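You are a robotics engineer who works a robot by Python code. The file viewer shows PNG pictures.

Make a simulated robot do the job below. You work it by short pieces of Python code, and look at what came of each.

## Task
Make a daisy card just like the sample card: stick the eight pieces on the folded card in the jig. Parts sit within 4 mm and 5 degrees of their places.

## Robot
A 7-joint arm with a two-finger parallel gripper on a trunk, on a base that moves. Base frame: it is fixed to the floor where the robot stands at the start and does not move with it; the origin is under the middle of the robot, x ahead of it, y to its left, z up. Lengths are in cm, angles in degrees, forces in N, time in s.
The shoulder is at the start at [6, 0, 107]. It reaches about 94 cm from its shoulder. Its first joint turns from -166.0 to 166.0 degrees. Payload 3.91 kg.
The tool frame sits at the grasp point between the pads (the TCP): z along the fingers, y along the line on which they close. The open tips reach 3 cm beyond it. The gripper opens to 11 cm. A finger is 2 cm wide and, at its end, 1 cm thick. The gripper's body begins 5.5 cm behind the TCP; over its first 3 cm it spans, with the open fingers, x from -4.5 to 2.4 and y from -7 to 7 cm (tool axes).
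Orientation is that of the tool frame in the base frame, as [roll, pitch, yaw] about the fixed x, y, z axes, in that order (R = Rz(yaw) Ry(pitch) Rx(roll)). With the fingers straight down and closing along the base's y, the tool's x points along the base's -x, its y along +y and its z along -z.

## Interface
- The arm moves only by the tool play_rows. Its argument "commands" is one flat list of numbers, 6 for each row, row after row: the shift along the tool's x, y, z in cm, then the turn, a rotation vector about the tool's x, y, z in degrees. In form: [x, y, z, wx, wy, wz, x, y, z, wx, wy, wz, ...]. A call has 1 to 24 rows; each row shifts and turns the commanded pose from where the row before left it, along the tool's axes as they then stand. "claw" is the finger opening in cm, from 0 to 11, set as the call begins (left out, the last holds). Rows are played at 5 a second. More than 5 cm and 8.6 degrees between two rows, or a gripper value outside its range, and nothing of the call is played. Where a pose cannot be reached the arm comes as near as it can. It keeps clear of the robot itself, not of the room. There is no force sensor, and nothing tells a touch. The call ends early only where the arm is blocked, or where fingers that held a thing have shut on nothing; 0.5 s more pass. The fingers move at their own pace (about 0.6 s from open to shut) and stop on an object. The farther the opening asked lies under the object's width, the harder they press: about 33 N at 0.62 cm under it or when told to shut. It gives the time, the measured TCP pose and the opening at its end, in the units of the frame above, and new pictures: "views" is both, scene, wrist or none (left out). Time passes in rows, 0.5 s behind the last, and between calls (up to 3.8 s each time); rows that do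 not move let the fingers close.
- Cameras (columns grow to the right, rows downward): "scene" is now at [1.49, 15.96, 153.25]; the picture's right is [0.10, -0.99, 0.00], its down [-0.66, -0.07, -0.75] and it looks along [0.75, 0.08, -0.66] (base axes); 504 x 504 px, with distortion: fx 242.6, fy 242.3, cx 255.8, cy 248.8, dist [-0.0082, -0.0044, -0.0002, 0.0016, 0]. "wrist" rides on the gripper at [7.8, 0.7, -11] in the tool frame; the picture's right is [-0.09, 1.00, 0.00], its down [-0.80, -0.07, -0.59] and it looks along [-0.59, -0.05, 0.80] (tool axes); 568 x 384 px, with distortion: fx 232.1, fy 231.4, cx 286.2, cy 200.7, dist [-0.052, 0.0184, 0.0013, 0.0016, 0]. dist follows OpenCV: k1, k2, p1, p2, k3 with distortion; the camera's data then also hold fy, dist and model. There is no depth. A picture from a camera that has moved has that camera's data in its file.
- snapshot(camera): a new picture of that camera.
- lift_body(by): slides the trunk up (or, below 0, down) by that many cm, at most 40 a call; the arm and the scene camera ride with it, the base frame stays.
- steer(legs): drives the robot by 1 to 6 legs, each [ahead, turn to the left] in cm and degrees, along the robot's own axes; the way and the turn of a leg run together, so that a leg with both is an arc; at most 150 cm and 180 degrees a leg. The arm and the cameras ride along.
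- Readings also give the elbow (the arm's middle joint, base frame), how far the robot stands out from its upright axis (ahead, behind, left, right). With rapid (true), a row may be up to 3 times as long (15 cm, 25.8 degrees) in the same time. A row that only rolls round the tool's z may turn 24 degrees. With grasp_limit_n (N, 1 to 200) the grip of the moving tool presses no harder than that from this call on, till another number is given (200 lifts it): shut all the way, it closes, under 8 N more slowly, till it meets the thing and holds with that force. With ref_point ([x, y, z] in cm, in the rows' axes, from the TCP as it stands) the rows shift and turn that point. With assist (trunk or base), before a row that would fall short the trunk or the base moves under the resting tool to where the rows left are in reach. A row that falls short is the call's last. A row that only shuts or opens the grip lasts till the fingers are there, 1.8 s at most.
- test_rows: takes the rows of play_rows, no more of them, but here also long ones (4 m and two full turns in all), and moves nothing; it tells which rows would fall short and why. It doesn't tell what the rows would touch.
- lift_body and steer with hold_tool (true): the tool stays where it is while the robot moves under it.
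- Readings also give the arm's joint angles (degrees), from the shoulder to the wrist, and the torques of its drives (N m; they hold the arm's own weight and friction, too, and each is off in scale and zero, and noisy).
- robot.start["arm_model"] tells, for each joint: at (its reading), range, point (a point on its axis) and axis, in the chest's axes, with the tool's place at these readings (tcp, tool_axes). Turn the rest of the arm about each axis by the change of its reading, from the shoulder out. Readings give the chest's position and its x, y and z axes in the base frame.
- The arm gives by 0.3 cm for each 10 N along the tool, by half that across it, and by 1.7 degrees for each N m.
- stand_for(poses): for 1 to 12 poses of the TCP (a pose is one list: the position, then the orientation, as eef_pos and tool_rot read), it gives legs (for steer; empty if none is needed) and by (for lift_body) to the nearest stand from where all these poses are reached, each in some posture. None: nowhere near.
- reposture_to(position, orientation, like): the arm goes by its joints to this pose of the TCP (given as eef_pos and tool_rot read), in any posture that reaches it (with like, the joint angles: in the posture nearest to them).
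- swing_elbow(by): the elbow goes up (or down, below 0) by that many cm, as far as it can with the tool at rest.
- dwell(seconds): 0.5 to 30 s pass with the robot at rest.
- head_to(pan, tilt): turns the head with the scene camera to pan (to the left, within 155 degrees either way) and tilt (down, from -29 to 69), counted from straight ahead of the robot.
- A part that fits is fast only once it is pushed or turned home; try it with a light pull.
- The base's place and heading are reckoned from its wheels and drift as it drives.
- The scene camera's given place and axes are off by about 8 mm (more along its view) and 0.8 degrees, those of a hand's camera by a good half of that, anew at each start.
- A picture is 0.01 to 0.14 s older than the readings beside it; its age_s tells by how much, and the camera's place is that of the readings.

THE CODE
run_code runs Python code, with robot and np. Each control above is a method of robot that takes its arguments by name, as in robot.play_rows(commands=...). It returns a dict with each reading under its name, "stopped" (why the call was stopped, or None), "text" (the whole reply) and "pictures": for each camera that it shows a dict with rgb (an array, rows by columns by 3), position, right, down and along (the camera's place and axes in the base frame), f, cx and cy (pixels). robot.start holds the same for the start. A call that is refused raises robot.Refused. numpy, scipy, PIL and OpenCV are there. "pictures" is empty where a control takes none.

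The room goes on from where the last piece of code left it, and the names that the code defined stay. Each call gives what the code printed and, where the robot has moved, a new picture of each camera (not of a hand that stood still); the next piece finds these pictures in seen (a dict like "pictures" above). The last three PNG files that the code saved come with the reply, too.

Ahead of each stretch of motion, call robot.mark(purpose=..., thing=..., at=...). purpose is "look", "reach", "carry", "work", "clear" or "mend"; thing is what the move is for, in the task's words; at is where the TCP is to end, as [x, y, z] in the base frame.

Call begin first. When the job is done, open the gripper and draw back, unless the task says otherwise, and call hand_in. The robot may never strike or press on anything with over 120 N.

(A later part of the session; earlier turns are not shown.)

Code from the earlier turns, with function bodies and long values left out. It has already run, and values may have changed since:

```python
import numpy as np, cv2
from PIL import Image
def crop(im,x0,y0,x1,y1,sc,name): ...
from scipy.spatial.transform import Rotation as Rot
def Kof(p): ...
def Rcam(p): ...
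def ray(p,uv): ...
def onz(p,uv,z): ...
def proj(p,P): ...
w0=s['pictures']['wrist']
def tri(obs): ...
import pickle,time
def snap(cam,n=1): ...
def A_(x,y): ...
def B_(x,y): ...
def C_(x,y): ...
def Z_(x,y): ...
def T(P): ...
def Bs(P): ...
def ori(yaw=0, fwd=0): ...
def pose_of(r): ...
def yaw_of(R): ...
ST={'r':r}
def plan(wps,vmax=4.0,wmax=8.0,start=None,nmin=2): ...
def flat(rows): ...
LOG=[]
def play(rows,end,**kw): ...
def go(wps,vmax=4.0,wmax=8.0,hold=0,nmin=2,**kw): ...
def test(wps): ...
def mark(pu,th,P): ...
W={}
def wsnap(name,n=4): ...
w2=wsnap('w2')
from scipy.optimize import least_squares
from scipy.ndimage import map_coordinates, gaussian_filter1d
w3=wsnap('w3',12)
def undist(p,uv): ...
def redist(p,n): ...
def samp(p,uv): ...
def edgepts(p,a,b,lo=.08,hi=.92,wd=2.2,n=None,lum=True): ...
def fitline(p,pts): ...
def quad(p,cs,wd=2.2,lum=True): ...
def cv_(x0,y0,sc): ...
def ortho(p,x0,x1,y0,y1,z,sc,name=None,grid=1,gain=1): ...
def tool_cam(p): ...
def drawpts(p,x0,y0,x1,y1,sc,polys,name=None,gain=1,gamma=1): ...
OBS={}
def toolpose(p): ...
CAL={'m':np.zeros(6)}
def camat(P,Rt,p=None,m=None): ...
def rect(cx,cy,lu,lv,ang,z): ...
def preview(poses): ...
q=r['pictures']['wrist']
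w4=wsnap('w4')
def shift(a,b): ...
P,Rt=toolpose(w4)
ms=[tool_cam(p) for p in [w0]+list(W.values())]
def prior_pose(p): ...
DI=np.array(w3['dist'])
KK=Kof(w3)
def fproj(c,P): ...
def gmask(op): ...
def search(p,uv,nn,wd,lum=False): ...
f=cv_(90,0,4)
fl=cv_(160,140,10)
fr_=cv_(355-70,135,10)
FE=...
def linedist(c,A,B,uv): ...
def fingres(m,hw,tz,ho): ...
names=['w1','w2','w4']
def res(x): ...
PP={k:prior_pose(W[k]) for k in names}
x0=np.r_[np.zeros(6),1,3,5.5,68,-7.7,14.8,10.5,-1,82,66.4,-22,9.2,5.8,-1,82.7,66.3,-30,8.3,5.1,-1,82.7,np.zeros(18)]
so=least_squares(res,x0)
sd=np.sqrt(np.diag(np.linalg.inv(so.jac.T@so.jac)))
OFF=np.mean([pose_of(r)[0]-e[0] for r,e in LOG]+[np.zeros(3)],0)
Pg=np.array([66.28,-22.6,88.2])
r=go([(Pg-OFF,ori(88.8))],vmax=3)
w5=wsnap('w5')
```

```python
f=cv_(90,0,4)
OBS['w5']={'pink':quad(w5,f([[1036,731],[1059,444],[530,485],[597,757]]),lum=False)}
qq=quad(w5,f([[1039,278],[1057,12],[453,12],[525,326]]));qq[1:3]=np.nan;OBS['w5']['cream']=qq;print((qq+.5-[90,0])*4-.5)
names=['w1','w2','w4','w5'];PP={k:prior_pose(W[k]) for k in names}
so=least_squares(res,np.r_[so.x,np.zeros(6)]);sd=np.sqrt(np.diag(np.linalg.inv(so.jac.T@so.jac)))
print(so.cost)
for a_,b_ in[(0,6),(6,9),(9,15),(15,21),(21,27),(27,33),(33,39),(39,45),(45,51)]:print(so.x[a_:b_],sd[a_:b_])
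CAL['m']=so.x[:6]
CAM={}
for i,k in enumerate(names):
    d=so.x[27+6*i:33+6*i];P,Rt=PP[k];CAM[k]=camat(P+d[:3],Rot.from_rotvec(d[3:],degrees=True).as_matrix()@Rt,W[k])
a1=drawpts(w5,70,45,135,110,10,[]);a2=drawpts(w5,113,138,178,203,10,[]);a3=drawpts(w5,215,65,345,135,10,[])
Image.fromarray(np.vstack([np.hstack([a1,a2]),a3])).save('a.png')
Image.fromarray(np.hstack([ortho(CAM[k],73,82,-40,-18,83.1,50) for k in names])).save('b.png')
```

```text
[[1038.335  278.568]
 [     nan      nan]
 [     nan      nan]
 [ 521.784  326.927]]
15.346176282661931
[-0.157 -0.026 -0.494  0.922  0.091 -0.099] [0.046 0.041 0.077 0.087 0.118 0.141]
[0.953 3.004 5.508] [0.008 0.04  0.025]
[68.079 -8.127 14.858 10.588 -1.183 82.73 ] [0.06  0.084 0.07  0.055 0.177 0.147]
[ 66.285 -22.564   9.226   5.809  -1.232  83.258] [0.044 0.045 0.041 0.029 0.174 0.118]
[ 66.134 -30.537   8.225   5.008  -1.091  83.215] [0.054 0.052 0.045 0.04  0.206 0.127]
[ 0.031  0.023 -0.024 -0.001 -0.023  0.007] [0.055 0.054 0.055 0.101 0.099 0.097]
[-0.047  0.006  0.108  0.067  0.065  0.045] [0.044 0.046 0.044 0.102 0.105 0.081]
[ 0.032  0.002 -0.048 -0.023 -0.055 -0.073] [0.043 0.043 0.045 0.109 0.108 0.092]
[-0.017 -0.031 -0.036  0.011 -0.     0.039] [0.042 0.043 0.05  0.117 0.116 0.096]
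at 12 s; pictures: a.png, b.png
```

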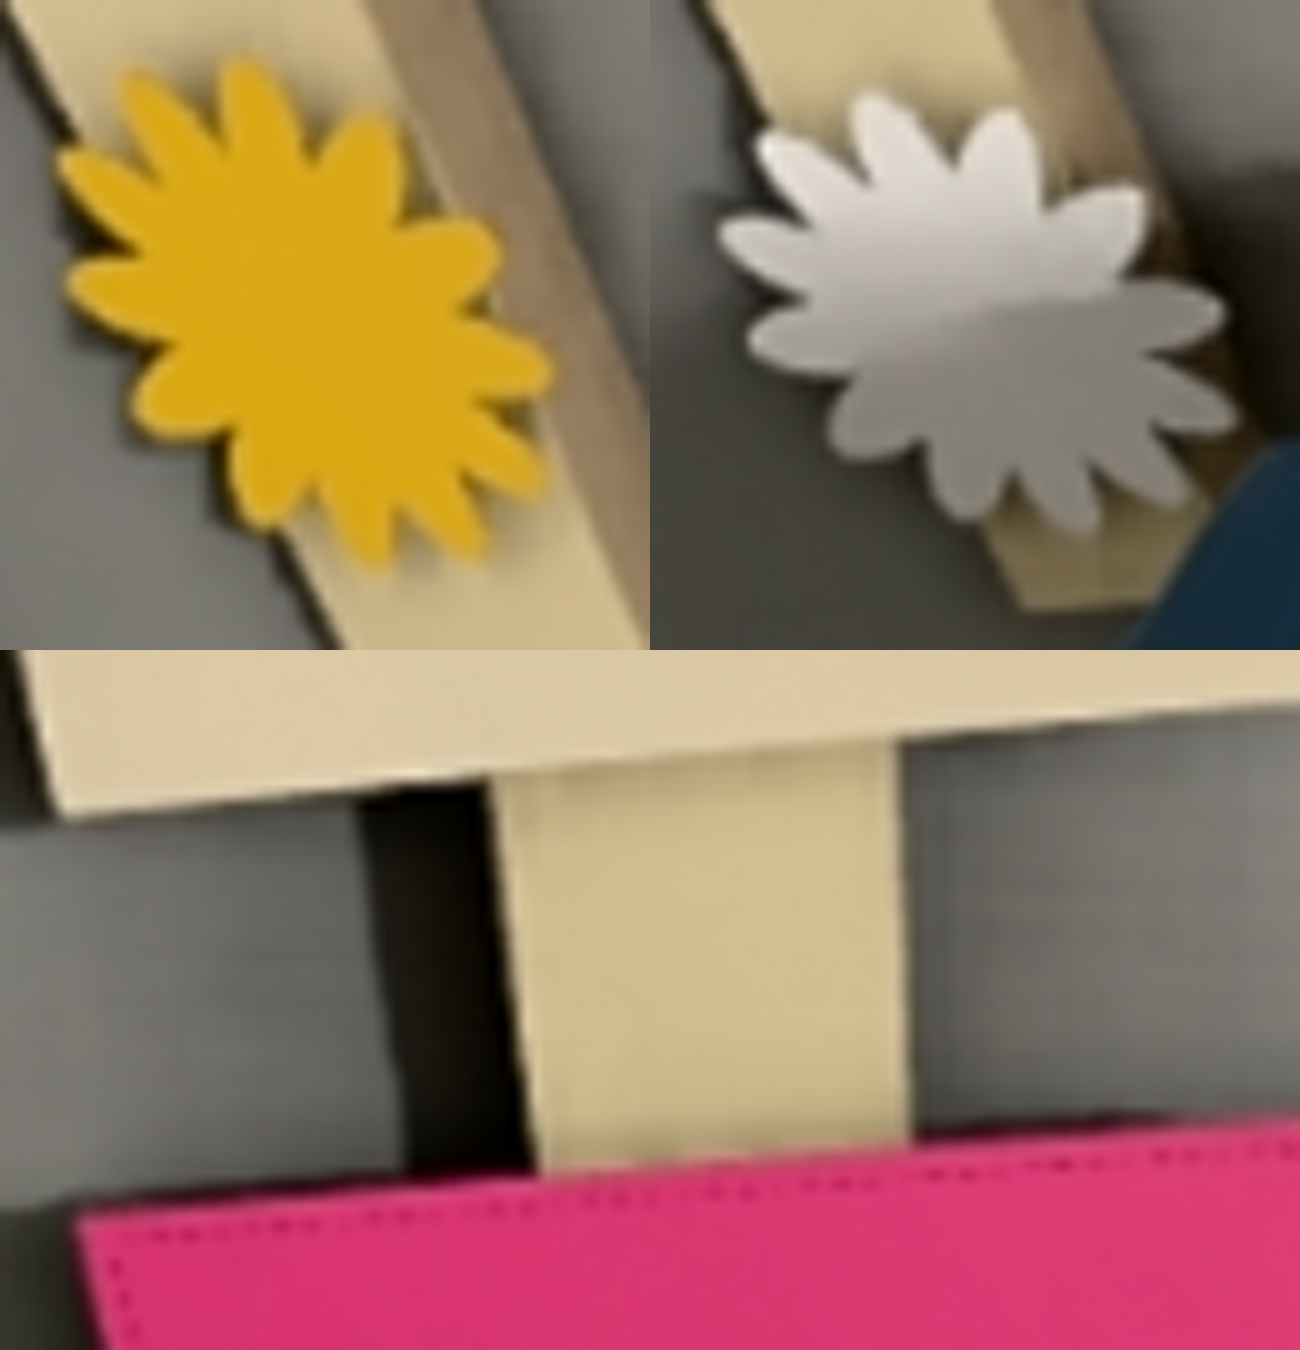

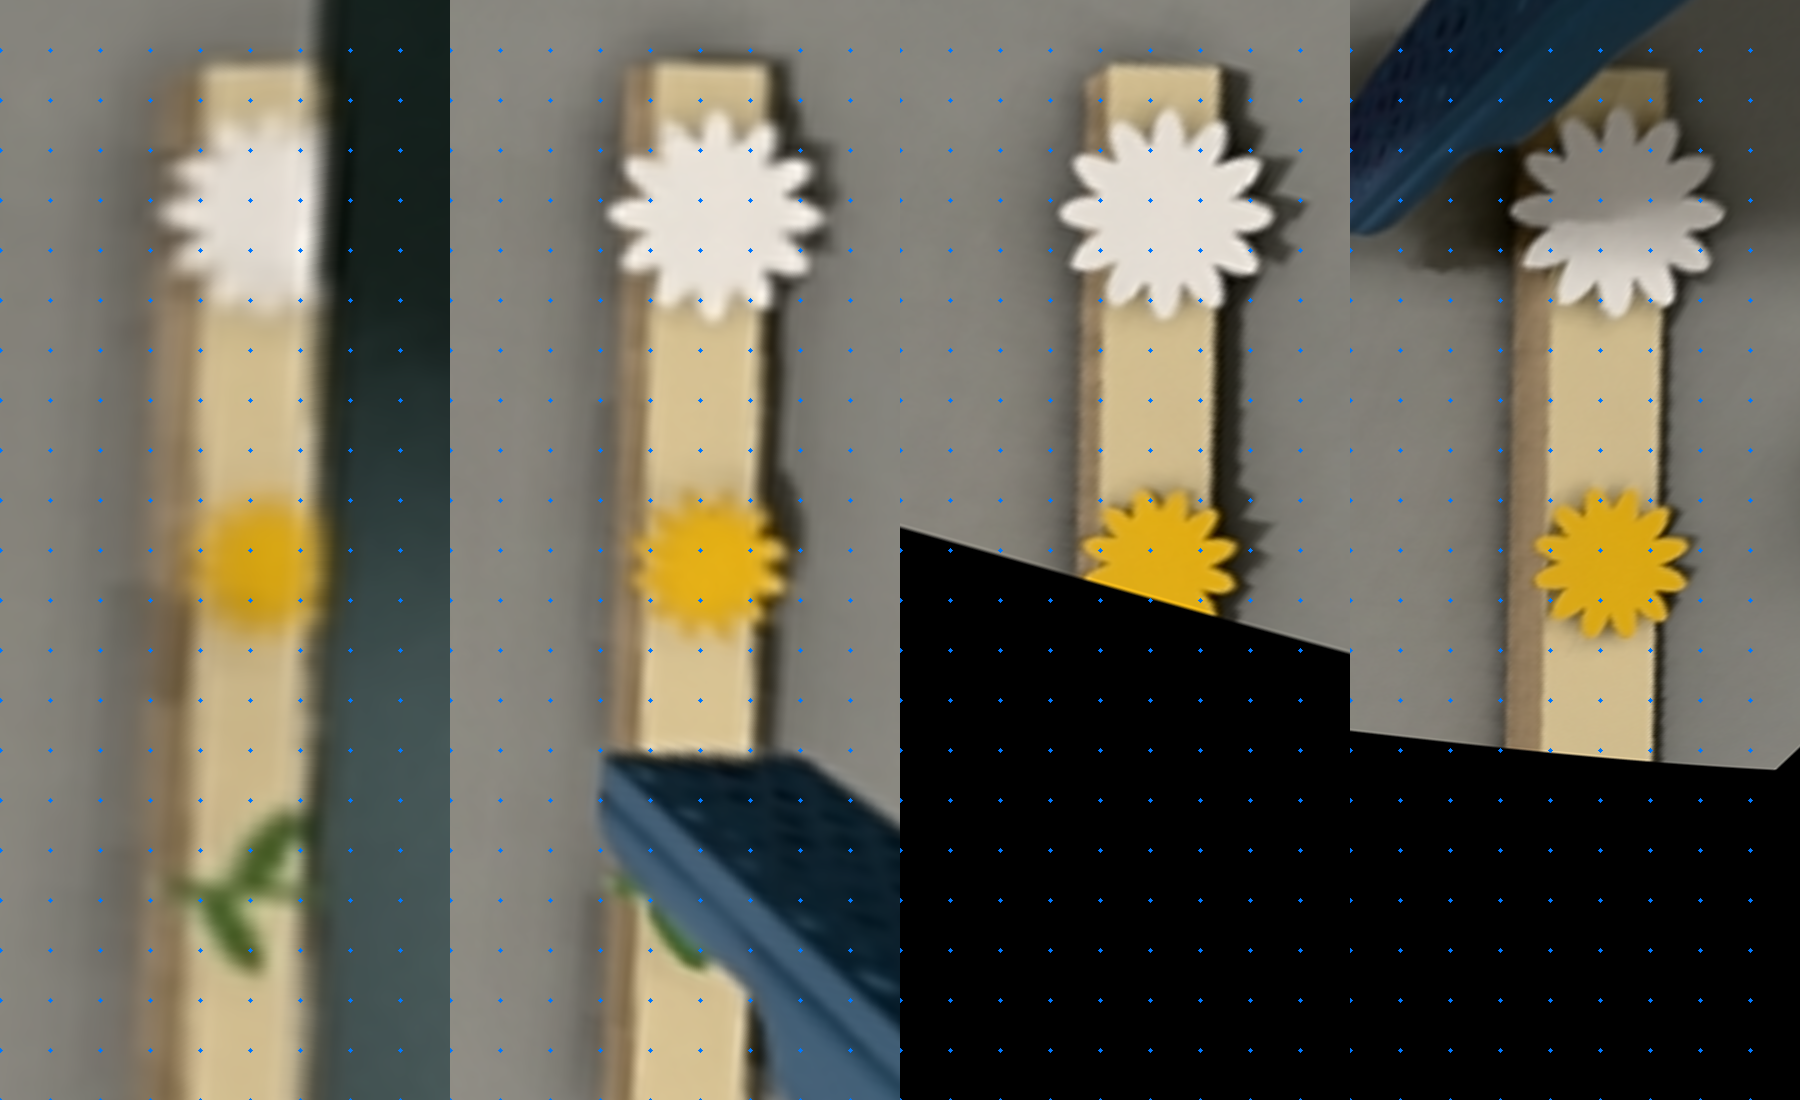

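```python
OFF=np.mean([pose_of(r)[0]-e[0] for r,e in LOG]+[np.zeros(3)],0);print(OFF)
Pg=np.array([66.29,-22.56,86.0])
mark("reach","the pink mat piece",Pg)
r=go([(Pg-OFF,ori(88.8))],vmax=2,claw=10.4)
w6=wsnap('w6')
crop(w6['rgb'],170,100,410,230,6,'a.png')
```

```text
[-0.078  0.055  0.028]
t 12.8 rows 3 stop None P [ 66.252 -22.507  86.01 ] err [-0.116  0.108  0.038] rot [-0.2  0.1 89.1] rerr [-0.104 -0.198  0.3  ] open 10.39
   q [37.5, 32.9, 15.6, 125.1, -21.0, 24.0, -93.8] tau [-0.27, -13.21, 0.78, -3.79, 0.0, -0.07, 0.07] chest [23.95, 1.74, 107.03]
at 13 s; pictures: scene, wrist, a.png
```

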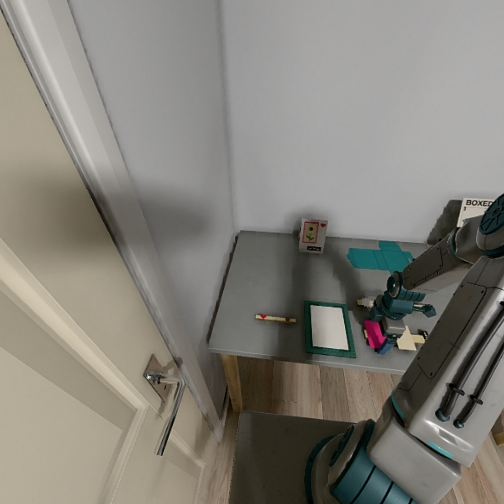

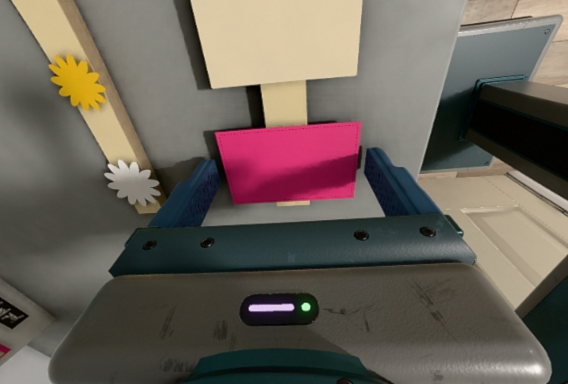

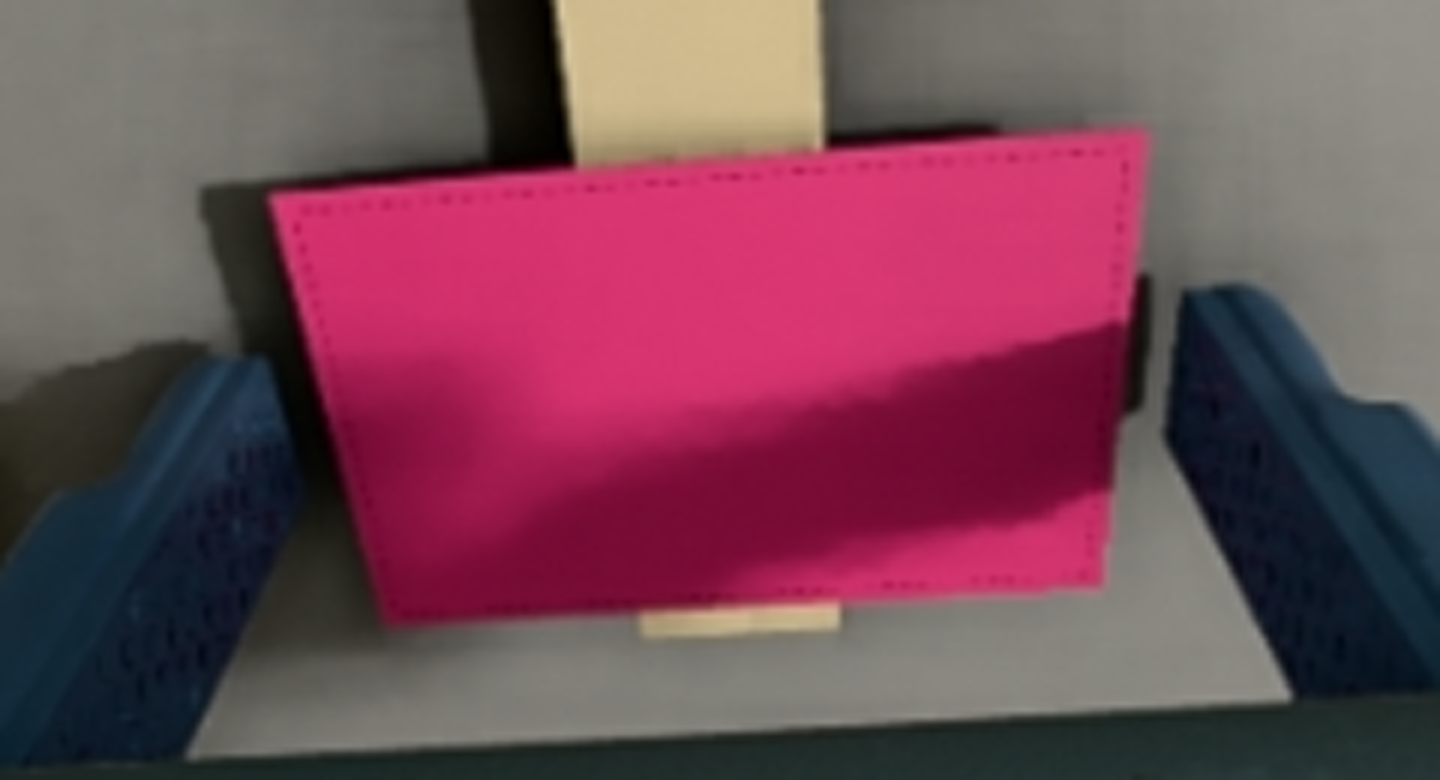

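```python
def contour_from(fn,ext,step=.1):
    sc=200;g=(np.arange(int(2*ext*sc))+.5)/sc-ext;A,B=np.meshgrid(g,g);m=fn(A,B).astype(np.uint8)
    c=max(cv2.findContours(m,cv2.RETR_EXTERNAL,cv2.CHAIN_APPROX_NONE)[0],key=len)[:,0].astype(float)
    c=gaussian_filter1d((c+.5)/sc-ext,3,axis=0,mode='wrap')
    t=np.roll(c,-4,0)-np.roll(c,4,0);t/=np.linalg.norm(t,axis=1,keepdims=True);n=np.c_[t[:,1],-t[:,0]]
    if (n*(c-c.mean(0))).sum()<0:n=-n
    sl=np.r_[0,np.cumsum(np.linalg.norm(np.diff(c,axis=0),axis=1))];idx=np.searchsorted(sl,np.arange(0,sl[-1],step))
    keep=(np.roll(n,-10,0)*np.roll(n,10,0)).sum(1)>.6;idx=idx[keep[idx]]
    idx=idx[~fn(*(c[idx]+.17*n[idx]).T)]
    return c[idx],n[idx],c[::6]
def rectfn(la,lb): return lambda A,B:(abs(A)<la/2)&(abs(B)<lb/2)
def ell(A,B,ca,cb,ra,rb,an):
    c,s_=np.cos(np.radians(an)),np.sin(np.radians(an));x=(A-ca)*c+(B-cb)*s_;y=-(A-ca)*s_+(B-cb)*c;return (x/ra)**2+(y/rb)**2<1
def daisyfn(R,ph,w):
    def fn(A,B):
        m=A*A+B*B<(.5*R)**2
        for k in range(12):
            an=ph+30*k;m=m|ell(A,B,.55*R*np.cos(np.radians(an)),.55*R*np.sin(np.radians(an)),.45*R,w*R,an)
        return m
    return fn
SH={'card':contour_from(rectfn(14.8,10.5),8,.2),'pink':contour_from(rectfn(9.2,5.8),5,.15),'cream':contour_from(rectfn(8.2,5.0),5,.15),
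    'label':contour_from(rectfn(1.8,5.8),3.5,.12),'white':contour_from(daisyfn(2.15,0,.16),2.5),'yellow':contour_from(daisyfn(1.58,15,.19),2,.08)}
INS={'card':dict(sh='card',x=np.array([68.08,-8.13,-1.2,82.73]),views=['w1','w2','w4']),
 'pink0':dict(sh='pink',x=np.array([66.285,-22.56,-1.2,83.26]),views=['w1','w2','w4','w5','w6']),
 'cream0':dict(sh='cream',x=np.array([66.13,-30.54,-1.2,83.22]),views=['w1','w2','w5','w6']),
 'label0':dict(sh='label',x=np.array([66.0,-37.,88.8,83.22]),views=['w1','w2']),
 'white0':dict(sh='white',x=np.array([78.25,-22.3,-1.2,83.25]),views=['w2','w4','w5','w6']),
 'yellow0':dict(sh='yellow',x=np.array([78.1,-29.27,-1.2,83.25]),views=['w2','w4','w5','w6'])}
SS={k:np.array([1.,1.,0]) for k in SH}
DV={k:so.x[27+6*i:33+6*i].copy() for i,k in enumerate(names)}
CAL['f']=so.x[6:9].copy()
def toolof(k,d=None):
    P,Rt=PP[k];d=DV.get(k,np.zeros(6)) if d is None else d
    return P+d[:3],Rot.from_rotvec(d[3:],degrees=True).as_matrix()@Rt
def camof(k):
    if k not in PP:PP[k]=prior_pose(W[k])
    return camat(*toolof(k),W[k])
def place(pts,x,ss=(1,1)):
    c,s_=np.cos(np.radians(x[2])),np.sin(np.radians(x[2]));q=pts*np.array(ss[:2])
    return np.c_[q@np.array([[c,s_],[-s_,c]])+x[:2],np.full(len(q),x[3])]
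XM={}
def measure(k,nm,wd):
    I=INS[nm];pts,nr,_=SH[I['sh']];c=camof(k);ss=SS[I['sh']]
    uv=fproj(c,place(pts,I['x'],ss));tg=fproj(c,place(pts+.01*np.c_[-nr[:,1],nr[:,0]],I['x'],ss))-uv
    nn=np.c_[tg[:,1],-tg[:,0]];nn/=np.linalg.norm(nn,axis=1,keepdims=True)
    nn*=np.sign((nn*(fproj(c,place(pts+.01*nr,I['x'],ss))-uv)).sum(1))[:,None]
    ins=(uv[:,0]>3)&(uv[:,0]<564)&(uv[:,1]>3)&(uv[:,1]<380)
    m=gmask(W[k]['r']['opening'])|XM.get(k,False)
    for o,J in INS.items():
        if o!=nm and k in J['views'] and (J['x'][3]>I['x'][3]+.1 or J.get('layer',0)>I.get('layer',0)) and J.get('layer',0)>=I.get('layer',0):
            mm=np.zeros(m.shape,np.uint8);cv2.fillPoly(mm,[np.round(fproj(c,place(SH[J['sh']][2],J['x'],SS[J['sh']]))).astype(np.int32)],1);m=m|(cv2.dilate(mm,np.ones((5,5),np.uint8))>0)
    ii=np.where(ins)[0];ii=ii[~m[np.round(uv[ii,1]).astype(int),np.round(uv[ii,0]).astype(int)]]
    if len(ii)<8:return None
    e,ok=search(W[k],uv[ii],nn[ii],wd);ii=ii[ok]
    return (pts[ii],e[ok],nn[ii]) if len(ii)>=8 else None
MS={};EXTRA=[]
def solve(views=None,ins=None,glob=True,wds=(2,1.3),verbose=True,free_views=None):
    views=views or sorted({v for I in INS.values() for v in I['views']},key=lambda s:int(s[1:]))
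    fv=views if free_views is None else free_views
    ins=list(INS) if ins is None else ins
    for k in views:
        if glob or k not in PP:PP[k]=prior_pose(W[k])
        DV.setdefault(k,np.zeros(6))
    shs=sorted({INS[n]['sh'] for n in ins}) if glob else []
    for wd in wds:
        M={(k,n):measure(k,n,wd) for n,I in INS.items() for k in I['views'] if k in views};M={a:b for a,b in M.items() if b is not None}
        x0=np.concatenate(([CAL['m'],CAL['f']] if glob else [])+[DV[k] for k in fv]+[INS[n]['x'] for n in ins]+[SS[h] for h in shs])
        def unpack(x):
            i=0;m,fg=CAL['m'],CAL['f']
            if glob:m,fg,i=x[:6],x[6:9],9
            dv=dict(DV);X={n:I['x'] for n,I in INS.items()};ss=dict(SS)
            for k in fv:dv[k]=x[i:i+6];i+=6
            for n in ins:X[n]=x[i:i+4];i+=4
            for h in shs:ss[h]=x[i:i+3];i+=3
            return m,fg,dv,X,ss
        def rs(x,rep=False):
            m,fg,dv,X,ss=unpack(x);o=[]
            if glob:o+=[m[:3]/.4,m[3:]/.5,fingres(m,*fg),(fg-[1,3,5.5])/[.1,.001,.02]]
            for k in fv:o+=[dv[k][:3]/.06,dv[k][3:]/.12]
            for h in shs:o+=[(ss[h]-[1,1,0])/[.05,.05,.2]]
            for fn in EXTRA:o.append(np.atleast_1d(fn(X,ss,dv)))
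            C={k:camat(*toolof(k,dv[k]),m=m) for k in views};st={}
            for (k,n),(pts,e,nn) in M.items():
                h=ss[INS[n]['sh']];d=((fproj(C[k],place(pts,X[n],h))-e)*nn).sum(1)+h[2];st[k,n]=(len(d),round(float(np.median(abs(d))),2))
                d=np.sign(d)*.5*np.sqrt(np.log1p((d/.5)**2));o.append(d/.25*np.sqrt(min(1,16/len(d))))
            return st if rep else np.concatenate(o)
        so=least_squares(rs,x0,max_nfev=25);m,fg,dv,X,ss=unpack(so.x)
        CAL['m'],CAL['f']=m.copy(),fg.copy();DV.update(dv);SS.update(ss)
        for n in ins:INS[n]['x']=X[n].copy()
    sd=unpack(np.sqrt(np.diag(np.linalg.pinv(so.jac.T@so.jac))))
    if verbose:
        if glob:print('cost',round(so.cost,1),'m',m,fg,{h:ss[h] for h in shs})
        for n in ins:print(n,X[n],'+-',sd[3][n])
        for k in fv[-3:]:P,Rt=toolof(k);print(k,P,yaw_of(Rt),'d',DV[k],'tip',P+3*Rt[:,2],'tip-cmdtip',P+3*Rt[:,2]-W[k]['cmd'][0]-3*W[k]['cmd'][1][:,2])
        print({a:b for a,b in rs(so.x,True).items() if a[0] in views[-2:] or b[1]>.3})
def show(k,x0=90,y0=0,x1=490,y1=230,sc=4,name='a.png',**kw):
    c=camof(k);return drawpts(W[k],x0,y0,x1,y1,sc,[fproj(c,place(SH[I['sh']][2],I['x'],SS[I['sh']])) for I in INS.values() if k in I['views']],name,**kw)
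print(onz(CAM['w2'],cv_(90,0,4)([[170,253],[229,247],[303,452],[252,457]]),83.22).mean(0))
INS['label0']['x'][:2]=onz(CAM['w2'],cv_(90,0,4)([[170,253],[229,247],[303,452],[252,457]]),83.22).mean(0)[:2]
t0=time.time();solve(wds=(3,2,1.3));print(time.time()-t0);show('w6',20,0,420,230);show('w2',name='b.png');
```

```text
[ 65.995 -37.506  83.22 ]
cost 103.6 m [-0.154 -0.031 -0.504  0.91   0.093 -0.114] [0.954 3.    5.511] {'card': array([1.003, 1.007, 0.089]), 'cream': array([ 1.006,  1.006, -0.048]), 'label': array([ 0.994,  0.998, -0.002]), 'pink': array([ 1.007,  1.006, -0.113]), 'white': array([0.98 , 0.974, 0.168]), 'yellow': array([ 0.983,  0.972, -0.159])}
card [68.078 -8.078 -1.212 82.687] +- [0.051 0.065 0.163 0.1  ]
pink0 [ 66.279 -22.547  -1.229  83.205] +- [0.035 0.038 0.154 0.077]
cream0 [ 66.122 -30.535  -1.096  83.202] +- [0.043 0.039 0.158 0.084]
label0 [ 65.996 -37.541  88.938  83.133] +- [0.06  0.053 0.347 0.1  ]
white0 [ 78.272 -22.288  -1.084  83.178] +- [0.056 0.053 0.195 0.086]
yellow0 [ 78.128 -29.27   -1.095  83.186] +- [0.063 0.051 0.206 0.089]
w4 [ 68.98  -17.407  97.425] [-0.07  -1.997 79.873] d [ 0.037 -0.002 -0.062  0.041 -0.012 -0.079] tip [ 69.002 -17.305  94.426] tip-cmdtip [-0.016  0.092 -0.075]
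w5 [ 66.299 -22.514  88.072] [-0.081  0.02  88.96 ] d [-0.019 -0.027 -0.056  0.023  0.033  0.026] tip [ 66.303 -22.515  85.072] tip-cmdtip [-0.065  0.105 -0.075]
w6 [ 66.279 -22.574  86.044] [-0.149  0.102 88.954] d [ 0.01  -0.031  0.026 -0.044 -0.028  0.015] tip [ 66.287 -22.579  83.044] tip-cmdtip [-0.081  0.035  0.073]
{('w5', 'pink0'): (197, 0.1), ('w6', 'pink0'): (197, 0.1), ('w5', 'cream0'): (100, 0.06), ('w6', 'cream0'): (99, 0.06), ('w5', 'white0'): (142, 0.11), ('w6', 'white0'): (145, 0.11), ('w5', 'yellow0'): (147, 0.15), ('w6', 'yellow0'): (147, 0.15)}
7.683781623840332
at 13 s; pictures: a.png, b.png
```

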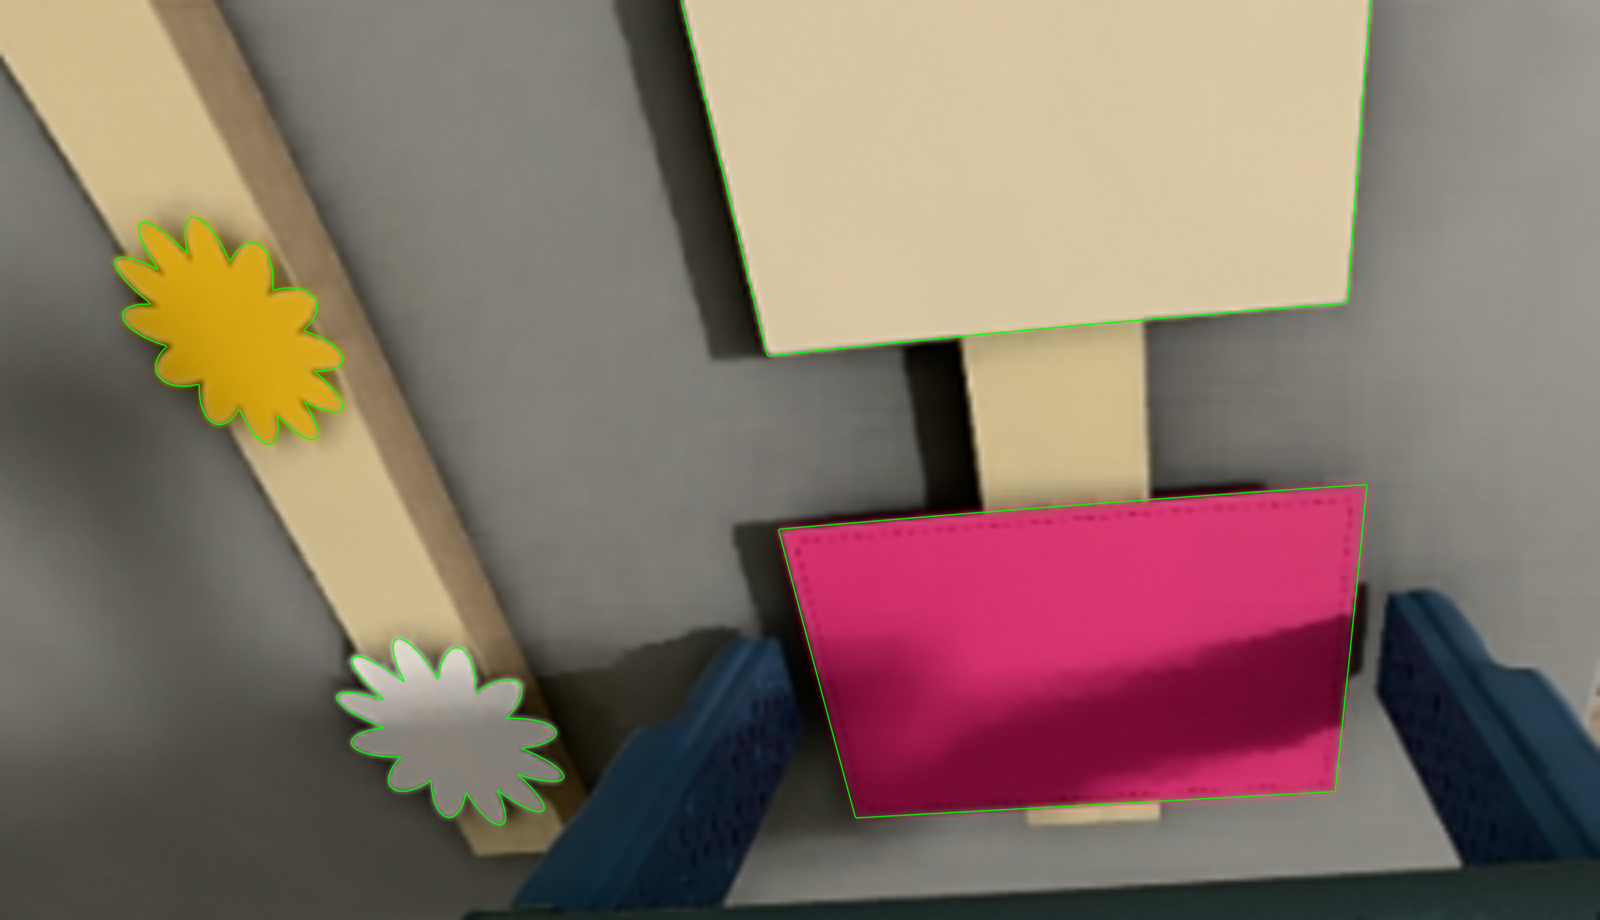

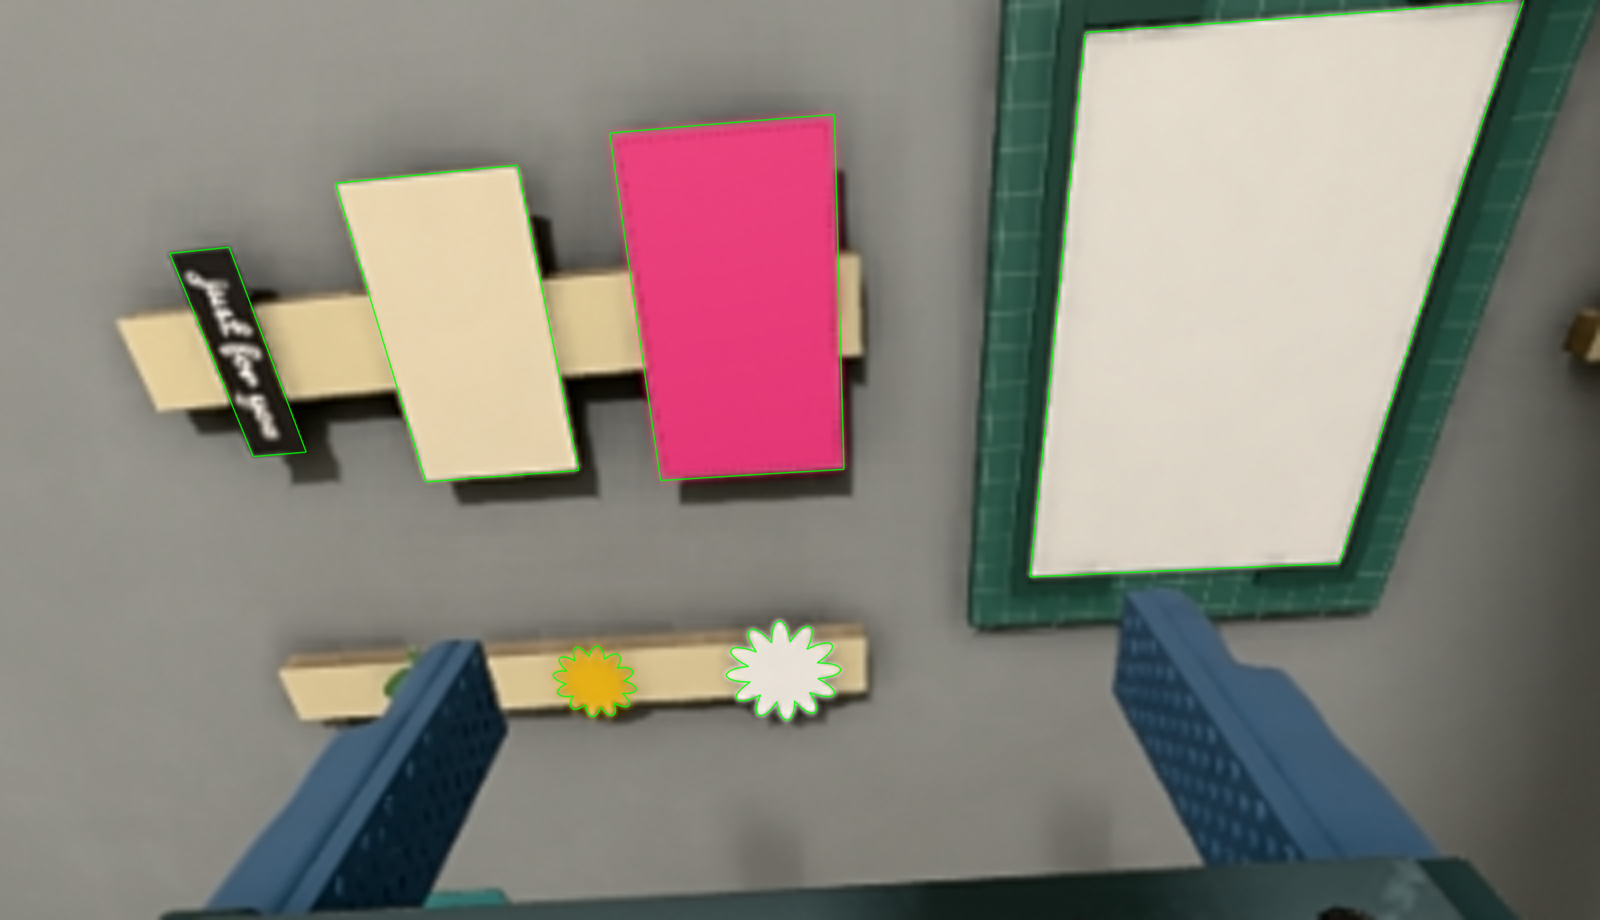

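```python
def grip(claw,**kw):
    return play(np.zeros((1,6)),ST['cmd'],claw=claw,**kw)
r=grip(0,grasp_limit_n=5)
w7=wsnap('w7')
def inhand(k,sh,x0,wds=(3,2,1.3),fixscale=None):
    # 6-dof pose of a held piece in a frame at the fingertips' midpoint (axes as the table's when yaw=90)
    p=W[k];c=camat([0,0,3],ori(90),p);pts,nr,full=SH[sh];ss=SS[sh] if fixscale is None else fixscale
    x=np.r_[x0,0,0].astype(float);m=gmask(p['r']['opening'])|XM.get(k,False)
    def pl(q,x): return Rot.from_rotvec([x[4],x[5],0],degrees=True).apply(place(q,[0,0,x[2],0],ss))+[x[0],x[1],x[3]]
    for wd in wds:
        uv=fproj(c,pl(pts,x));tg=fproj(c,pl(pts+.01*np.c_[-nr[:,1],nr[:,0]],x))-uv
        nn=np.c_[tg[:,1],-tg[:,0]];nn/=np.linalg.norm(nn,axis=1,keepdims=True);nn*=np.sign((nn*(fproj(c,pl(pts+.01*nr,x))-uv)).sum(1))[:,None]
        ii=np.where(~m[np.round(uv[:,1]).astype(int),np.round(uv[:,0]).astype(int)])[0]
        e,ok=search(p,uv[ii],nn[ii],wd);ii=ii[ok];e=e[ok]
        so=least_squares(lambda x:np.r_[((fproj(c,pl(pts[ii],x))-e)*nn[ii]).sum(1)+ss[2],x[4:]*.1],x,loss='soft_l1',f_scale=.3);x=so.x
    print('in hand',sh,x,len(ii),np.median(abs(so.fun)).round(2))
    return x,fproj(c,pl(full,x))
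x,pl_=inhand('w6','pink',[0,0,0,.2]);x,pl_=inhand('w7','pink',[0,0,0,.2])
crop(w7['rgb'],170,100,410,230,6,'a.png')
a1=drawpts(w7,200,145,245,195,16,[],gamma=.6);a2=drawpts(w7,340,135,385,185,16,[],gamma=.6)
Image.fromarray(np.hstack([a1,a2])).save('b.png')
```

```text
t 14.2 rows 1 stop None P [ 66.264 -22.532  85.97 ] err [-0.104  0.082 -0.002] rot [-0.2  0.1 89.1] rerr [-0.104 -0.198  0.3  ] open 9.12
   q [37.5, 33.0, 15.6, 125.1, -21.1, 24.0, -93.8] tau [0.24, -13.27, 0.96, -3.98, 0.07, 0.11, 0.04] chest [23.97, 1.74, 107.02]
in hand pink [-0.008  0.029 -0.274  0.163  0.113  0.099] 197 0.11
in hand pink [ 0.018  0.053 -0.336  0.204  0.165 -0.061] 149 0.12
at 14 s; pictures: scene, wrist, a.png, b.png
```

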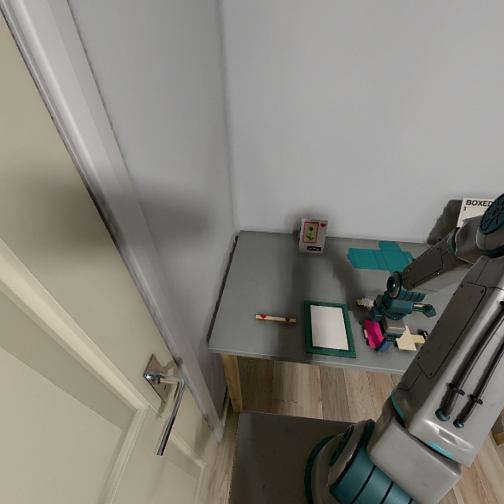

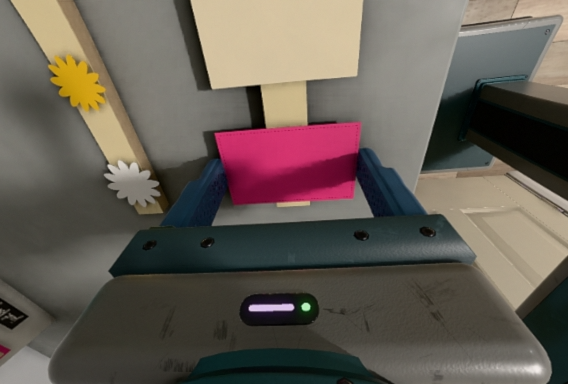

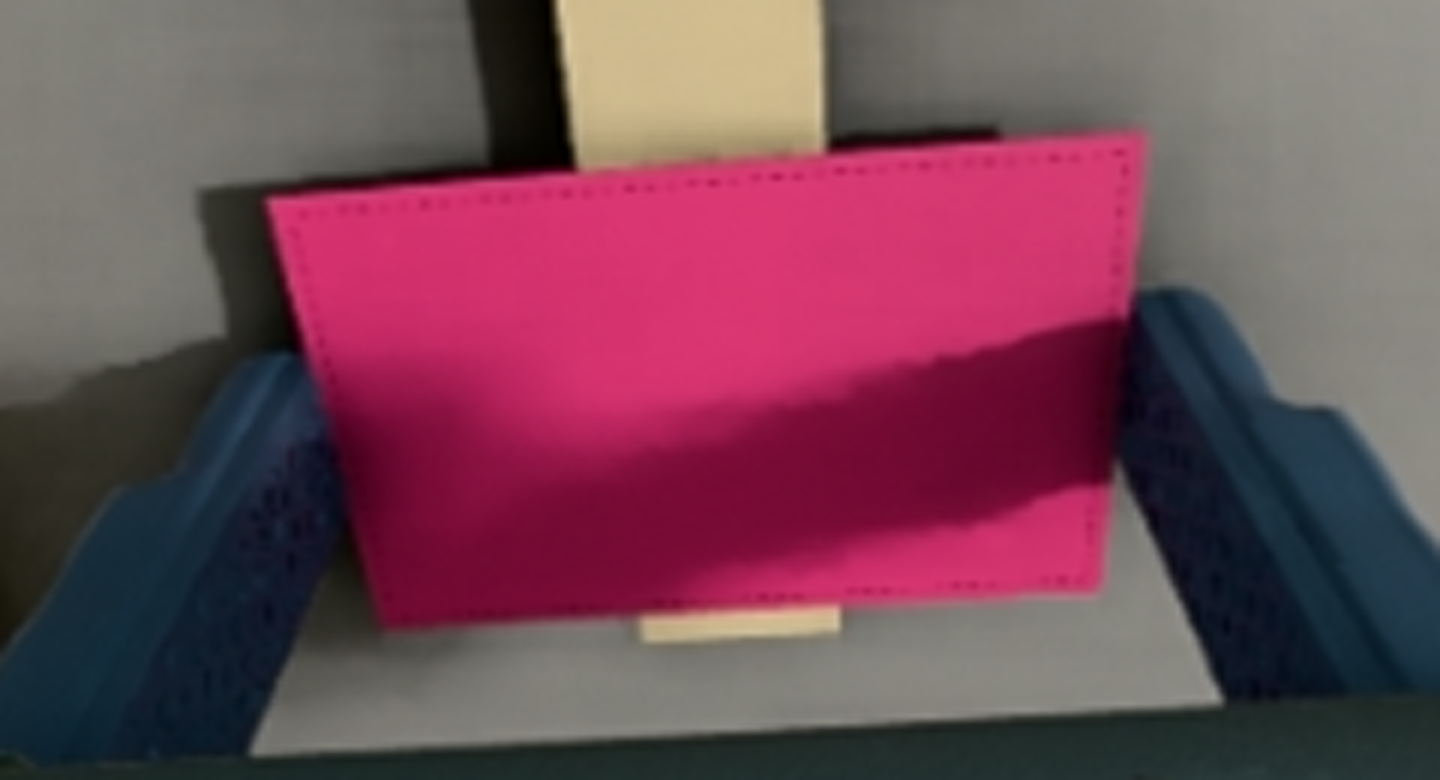

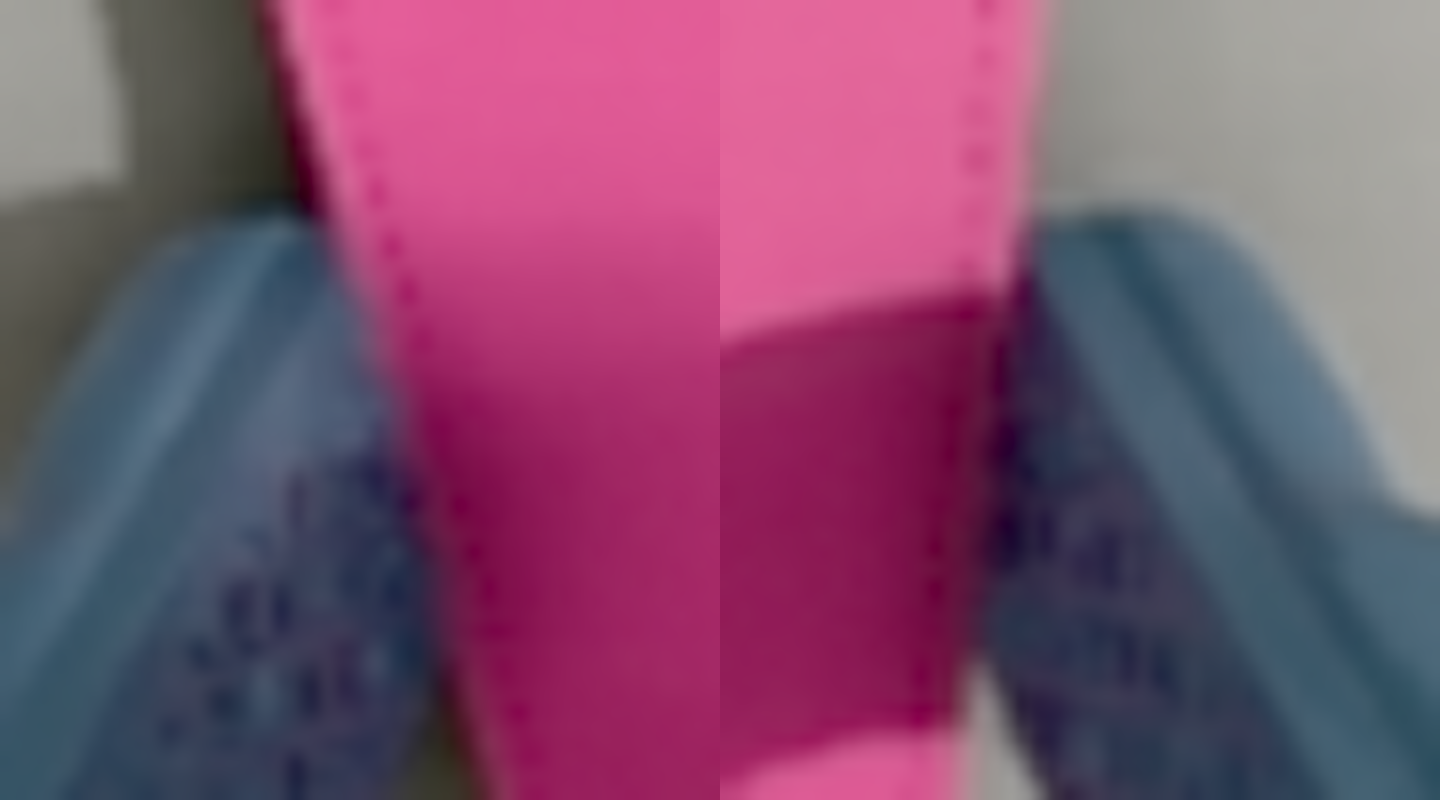

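```python
def oncard(x,y): return place(np.array([[y,-x]]),INS['card']['x'])[0]
TG={'pink':(-1.21,1.76),'cream':(-1.21,1.75),'label':(1.2,-5.27)}
Pt=oncard(*TG['pink']);print(Pt)
P0=ST['cmd'][0];Ph=Pt+[-.02,-.05,3+1.0]-OFF
mark("carry","the pink mat piece",Pt+[0,0,3.05])
r=go([(P0+[0,0.1,1.6],ori(88.8)),((P0+Ph)/2+[0,0,2.8],ori(88.8)),(Ph+[0,-.2,.9],ori(88.9)),(Ph,ori(88.9))],vmax=2.6)
w8=wsnap('w8')
xh,pl_=inhand('w8','pink',[0,0,0,.2])
crop(w8['rgb'],90,0,490,230,4,'a.png')
```

```text
[69.863 -6.906 82.687]
t 16.8 rows 10 stop None P [69.816 -6.93  86.6  ] err [-0.105  0.08  -0.058] rot [-0.2  0.1 89. ] rerr [-0.104 -0.198  0.1  ] open 9.12
   q [14.8, 32.1, 15.8, 124.9, -20.3, 25.1, -71.6] tau [0.52, -13.92, 1.3, -3.54, 0.1, 0.14, 0.02] chest [23.97, 1.75, 107.03]
in hand pink [0.027 0.058 0.138 0.345 3.879 0.888] 139 0.11
at 17 s; pictures: scene, wrist, a.png
```

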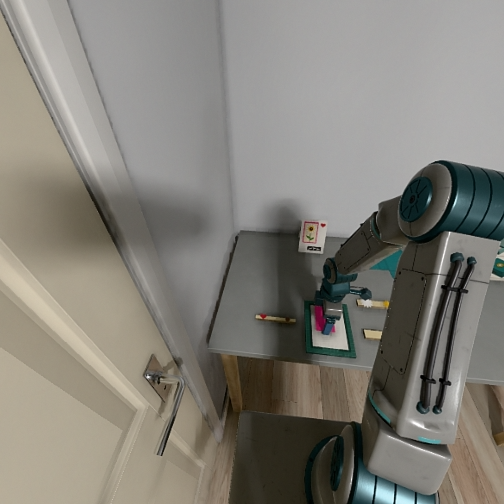

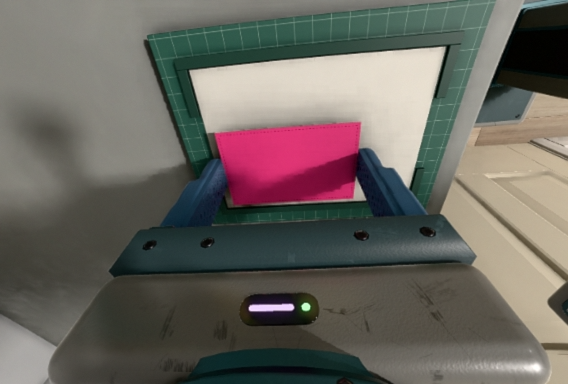

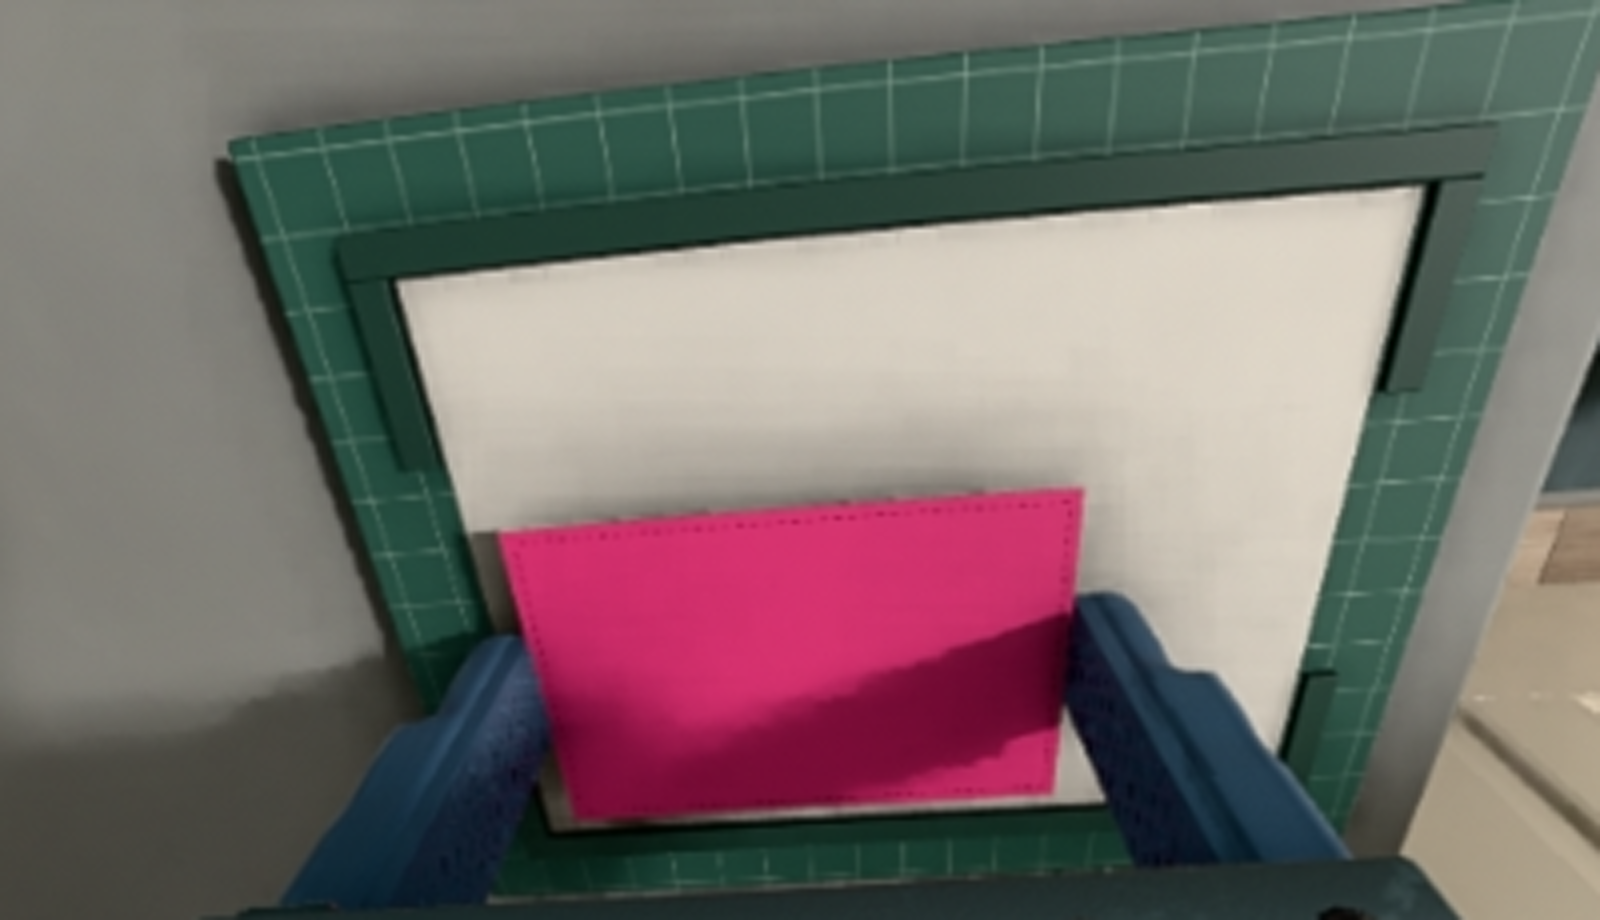

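```python
def polymask(uv,d=7):
    mm=np.zeros((384,568),np.uint8);cv2.fillPoly(mm,[np.round(uv).astype(np.int32)],1);return cv2.dilate(mm,np.ones((d,d),np.uint8))>0
XM['w8']=polymask(pl_)
INS['card']['views']+=['w8']
for n in('cream0','white0','yellow0'):INS[n]['views']+=['w7']
EXTRA[:]=[lambda X,ss,dv:(ss['card'][:2]-1)/.003,lambda X,ss,dv:(ss['pink'][0]-1)/.004]
solve(wds=(3,2,1.3))
ortho(camof('w8'),58,78,-16,0,INS['card']['x'][3],60,'a.png',gain=1.5)
ortho(camof('w2'),58,78,-16,0,INS['card']['x'][3],60,'b.png',gain=1.5)
XM_=XM.pop('w8');xh,pl_=inhand('w8','pink',[0,0,0,.2]);XM['w8']=XM_
drawpts(w8,200,110,380,220,8,[pl_],'c.png');
```

```text
cost 119.8 m [-0.15  -0.04  -0.505  0.899  0.081 -0.153] [0.954 3.    5.511] {'card': array([1.   , 1.002, 0.172]), 'cream': array([ 1.004,  1.004, -0.047]), 'label': array([ 0.993,  0.997, -0.002]), 'pink': array([ 1.004,  1.002, -0.052]), 'white': array([0.976, 0.971, 0.193]), 'yellow': array([ 0.981,  0.971, -0.181])}
card [68.037 -8.11  -1.138 82.753] +- [0.036 0.042 0.136 0.069]
pink0 [ 66.263 -22.545  -1.184  83.251] +- [0.029 0.033 0.138 0.064]
cream0 [ 66.113 -30.515  -1.062  83.242] +- [0.039 0.035 0.136 0.072]
label0 [ 66.002 -37.522  89.017  83.147] +- [0.056 0.049 0.339 0.094]
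white0 [ 78.235 -22.271  -1.065  83.213] +- [0.044 0.045 0.168 0.073]
yellow0 [ 78.101 -29.241  -1.024  83.215] +- [0.052 0.044 0.176 0.076]
w6 [ 66.264 -22.552  86.053] [-0.15   0.098 88.959] d [-0.002 -0.011  0.042 -0.04  -0.029  0.02 ] tip [ 66.272 -22.558  83.053] tip-cmdtip [-0.096  0.057  0.081]
w7 [ 66.28  -22.572  85.995] [-0.137  0.09  88.966] d [ 0.005 -0.018  0.006 -0.031 -0.018  0.025] tip [ 66.287 -22.577  82.995] tip-cmdtip [-0.081  0.038  0.023]
w8 [69.882 -6.961 86.638] [-0.125  0.043 88.905] d [ 0.028 -0.032 -0.005  0.007 -0.006 -0.034] tip [69.889 -6.963 83.638] tip-cmdtip [-0.032  0.048 -0.021]
{('w8', 'card'): (141, 0.12), ('w7', 'cream0'): (99, 0.06), ('w7', 'white0'): (183, 0.1), ('w7', 'yellow0'): (147, 0.13)}
in hand pink [0.028 0.038 0.127 0.38  3.906 0.792] 140 0.11
at 17 s; pictures: a.png, b.png, c.png
```

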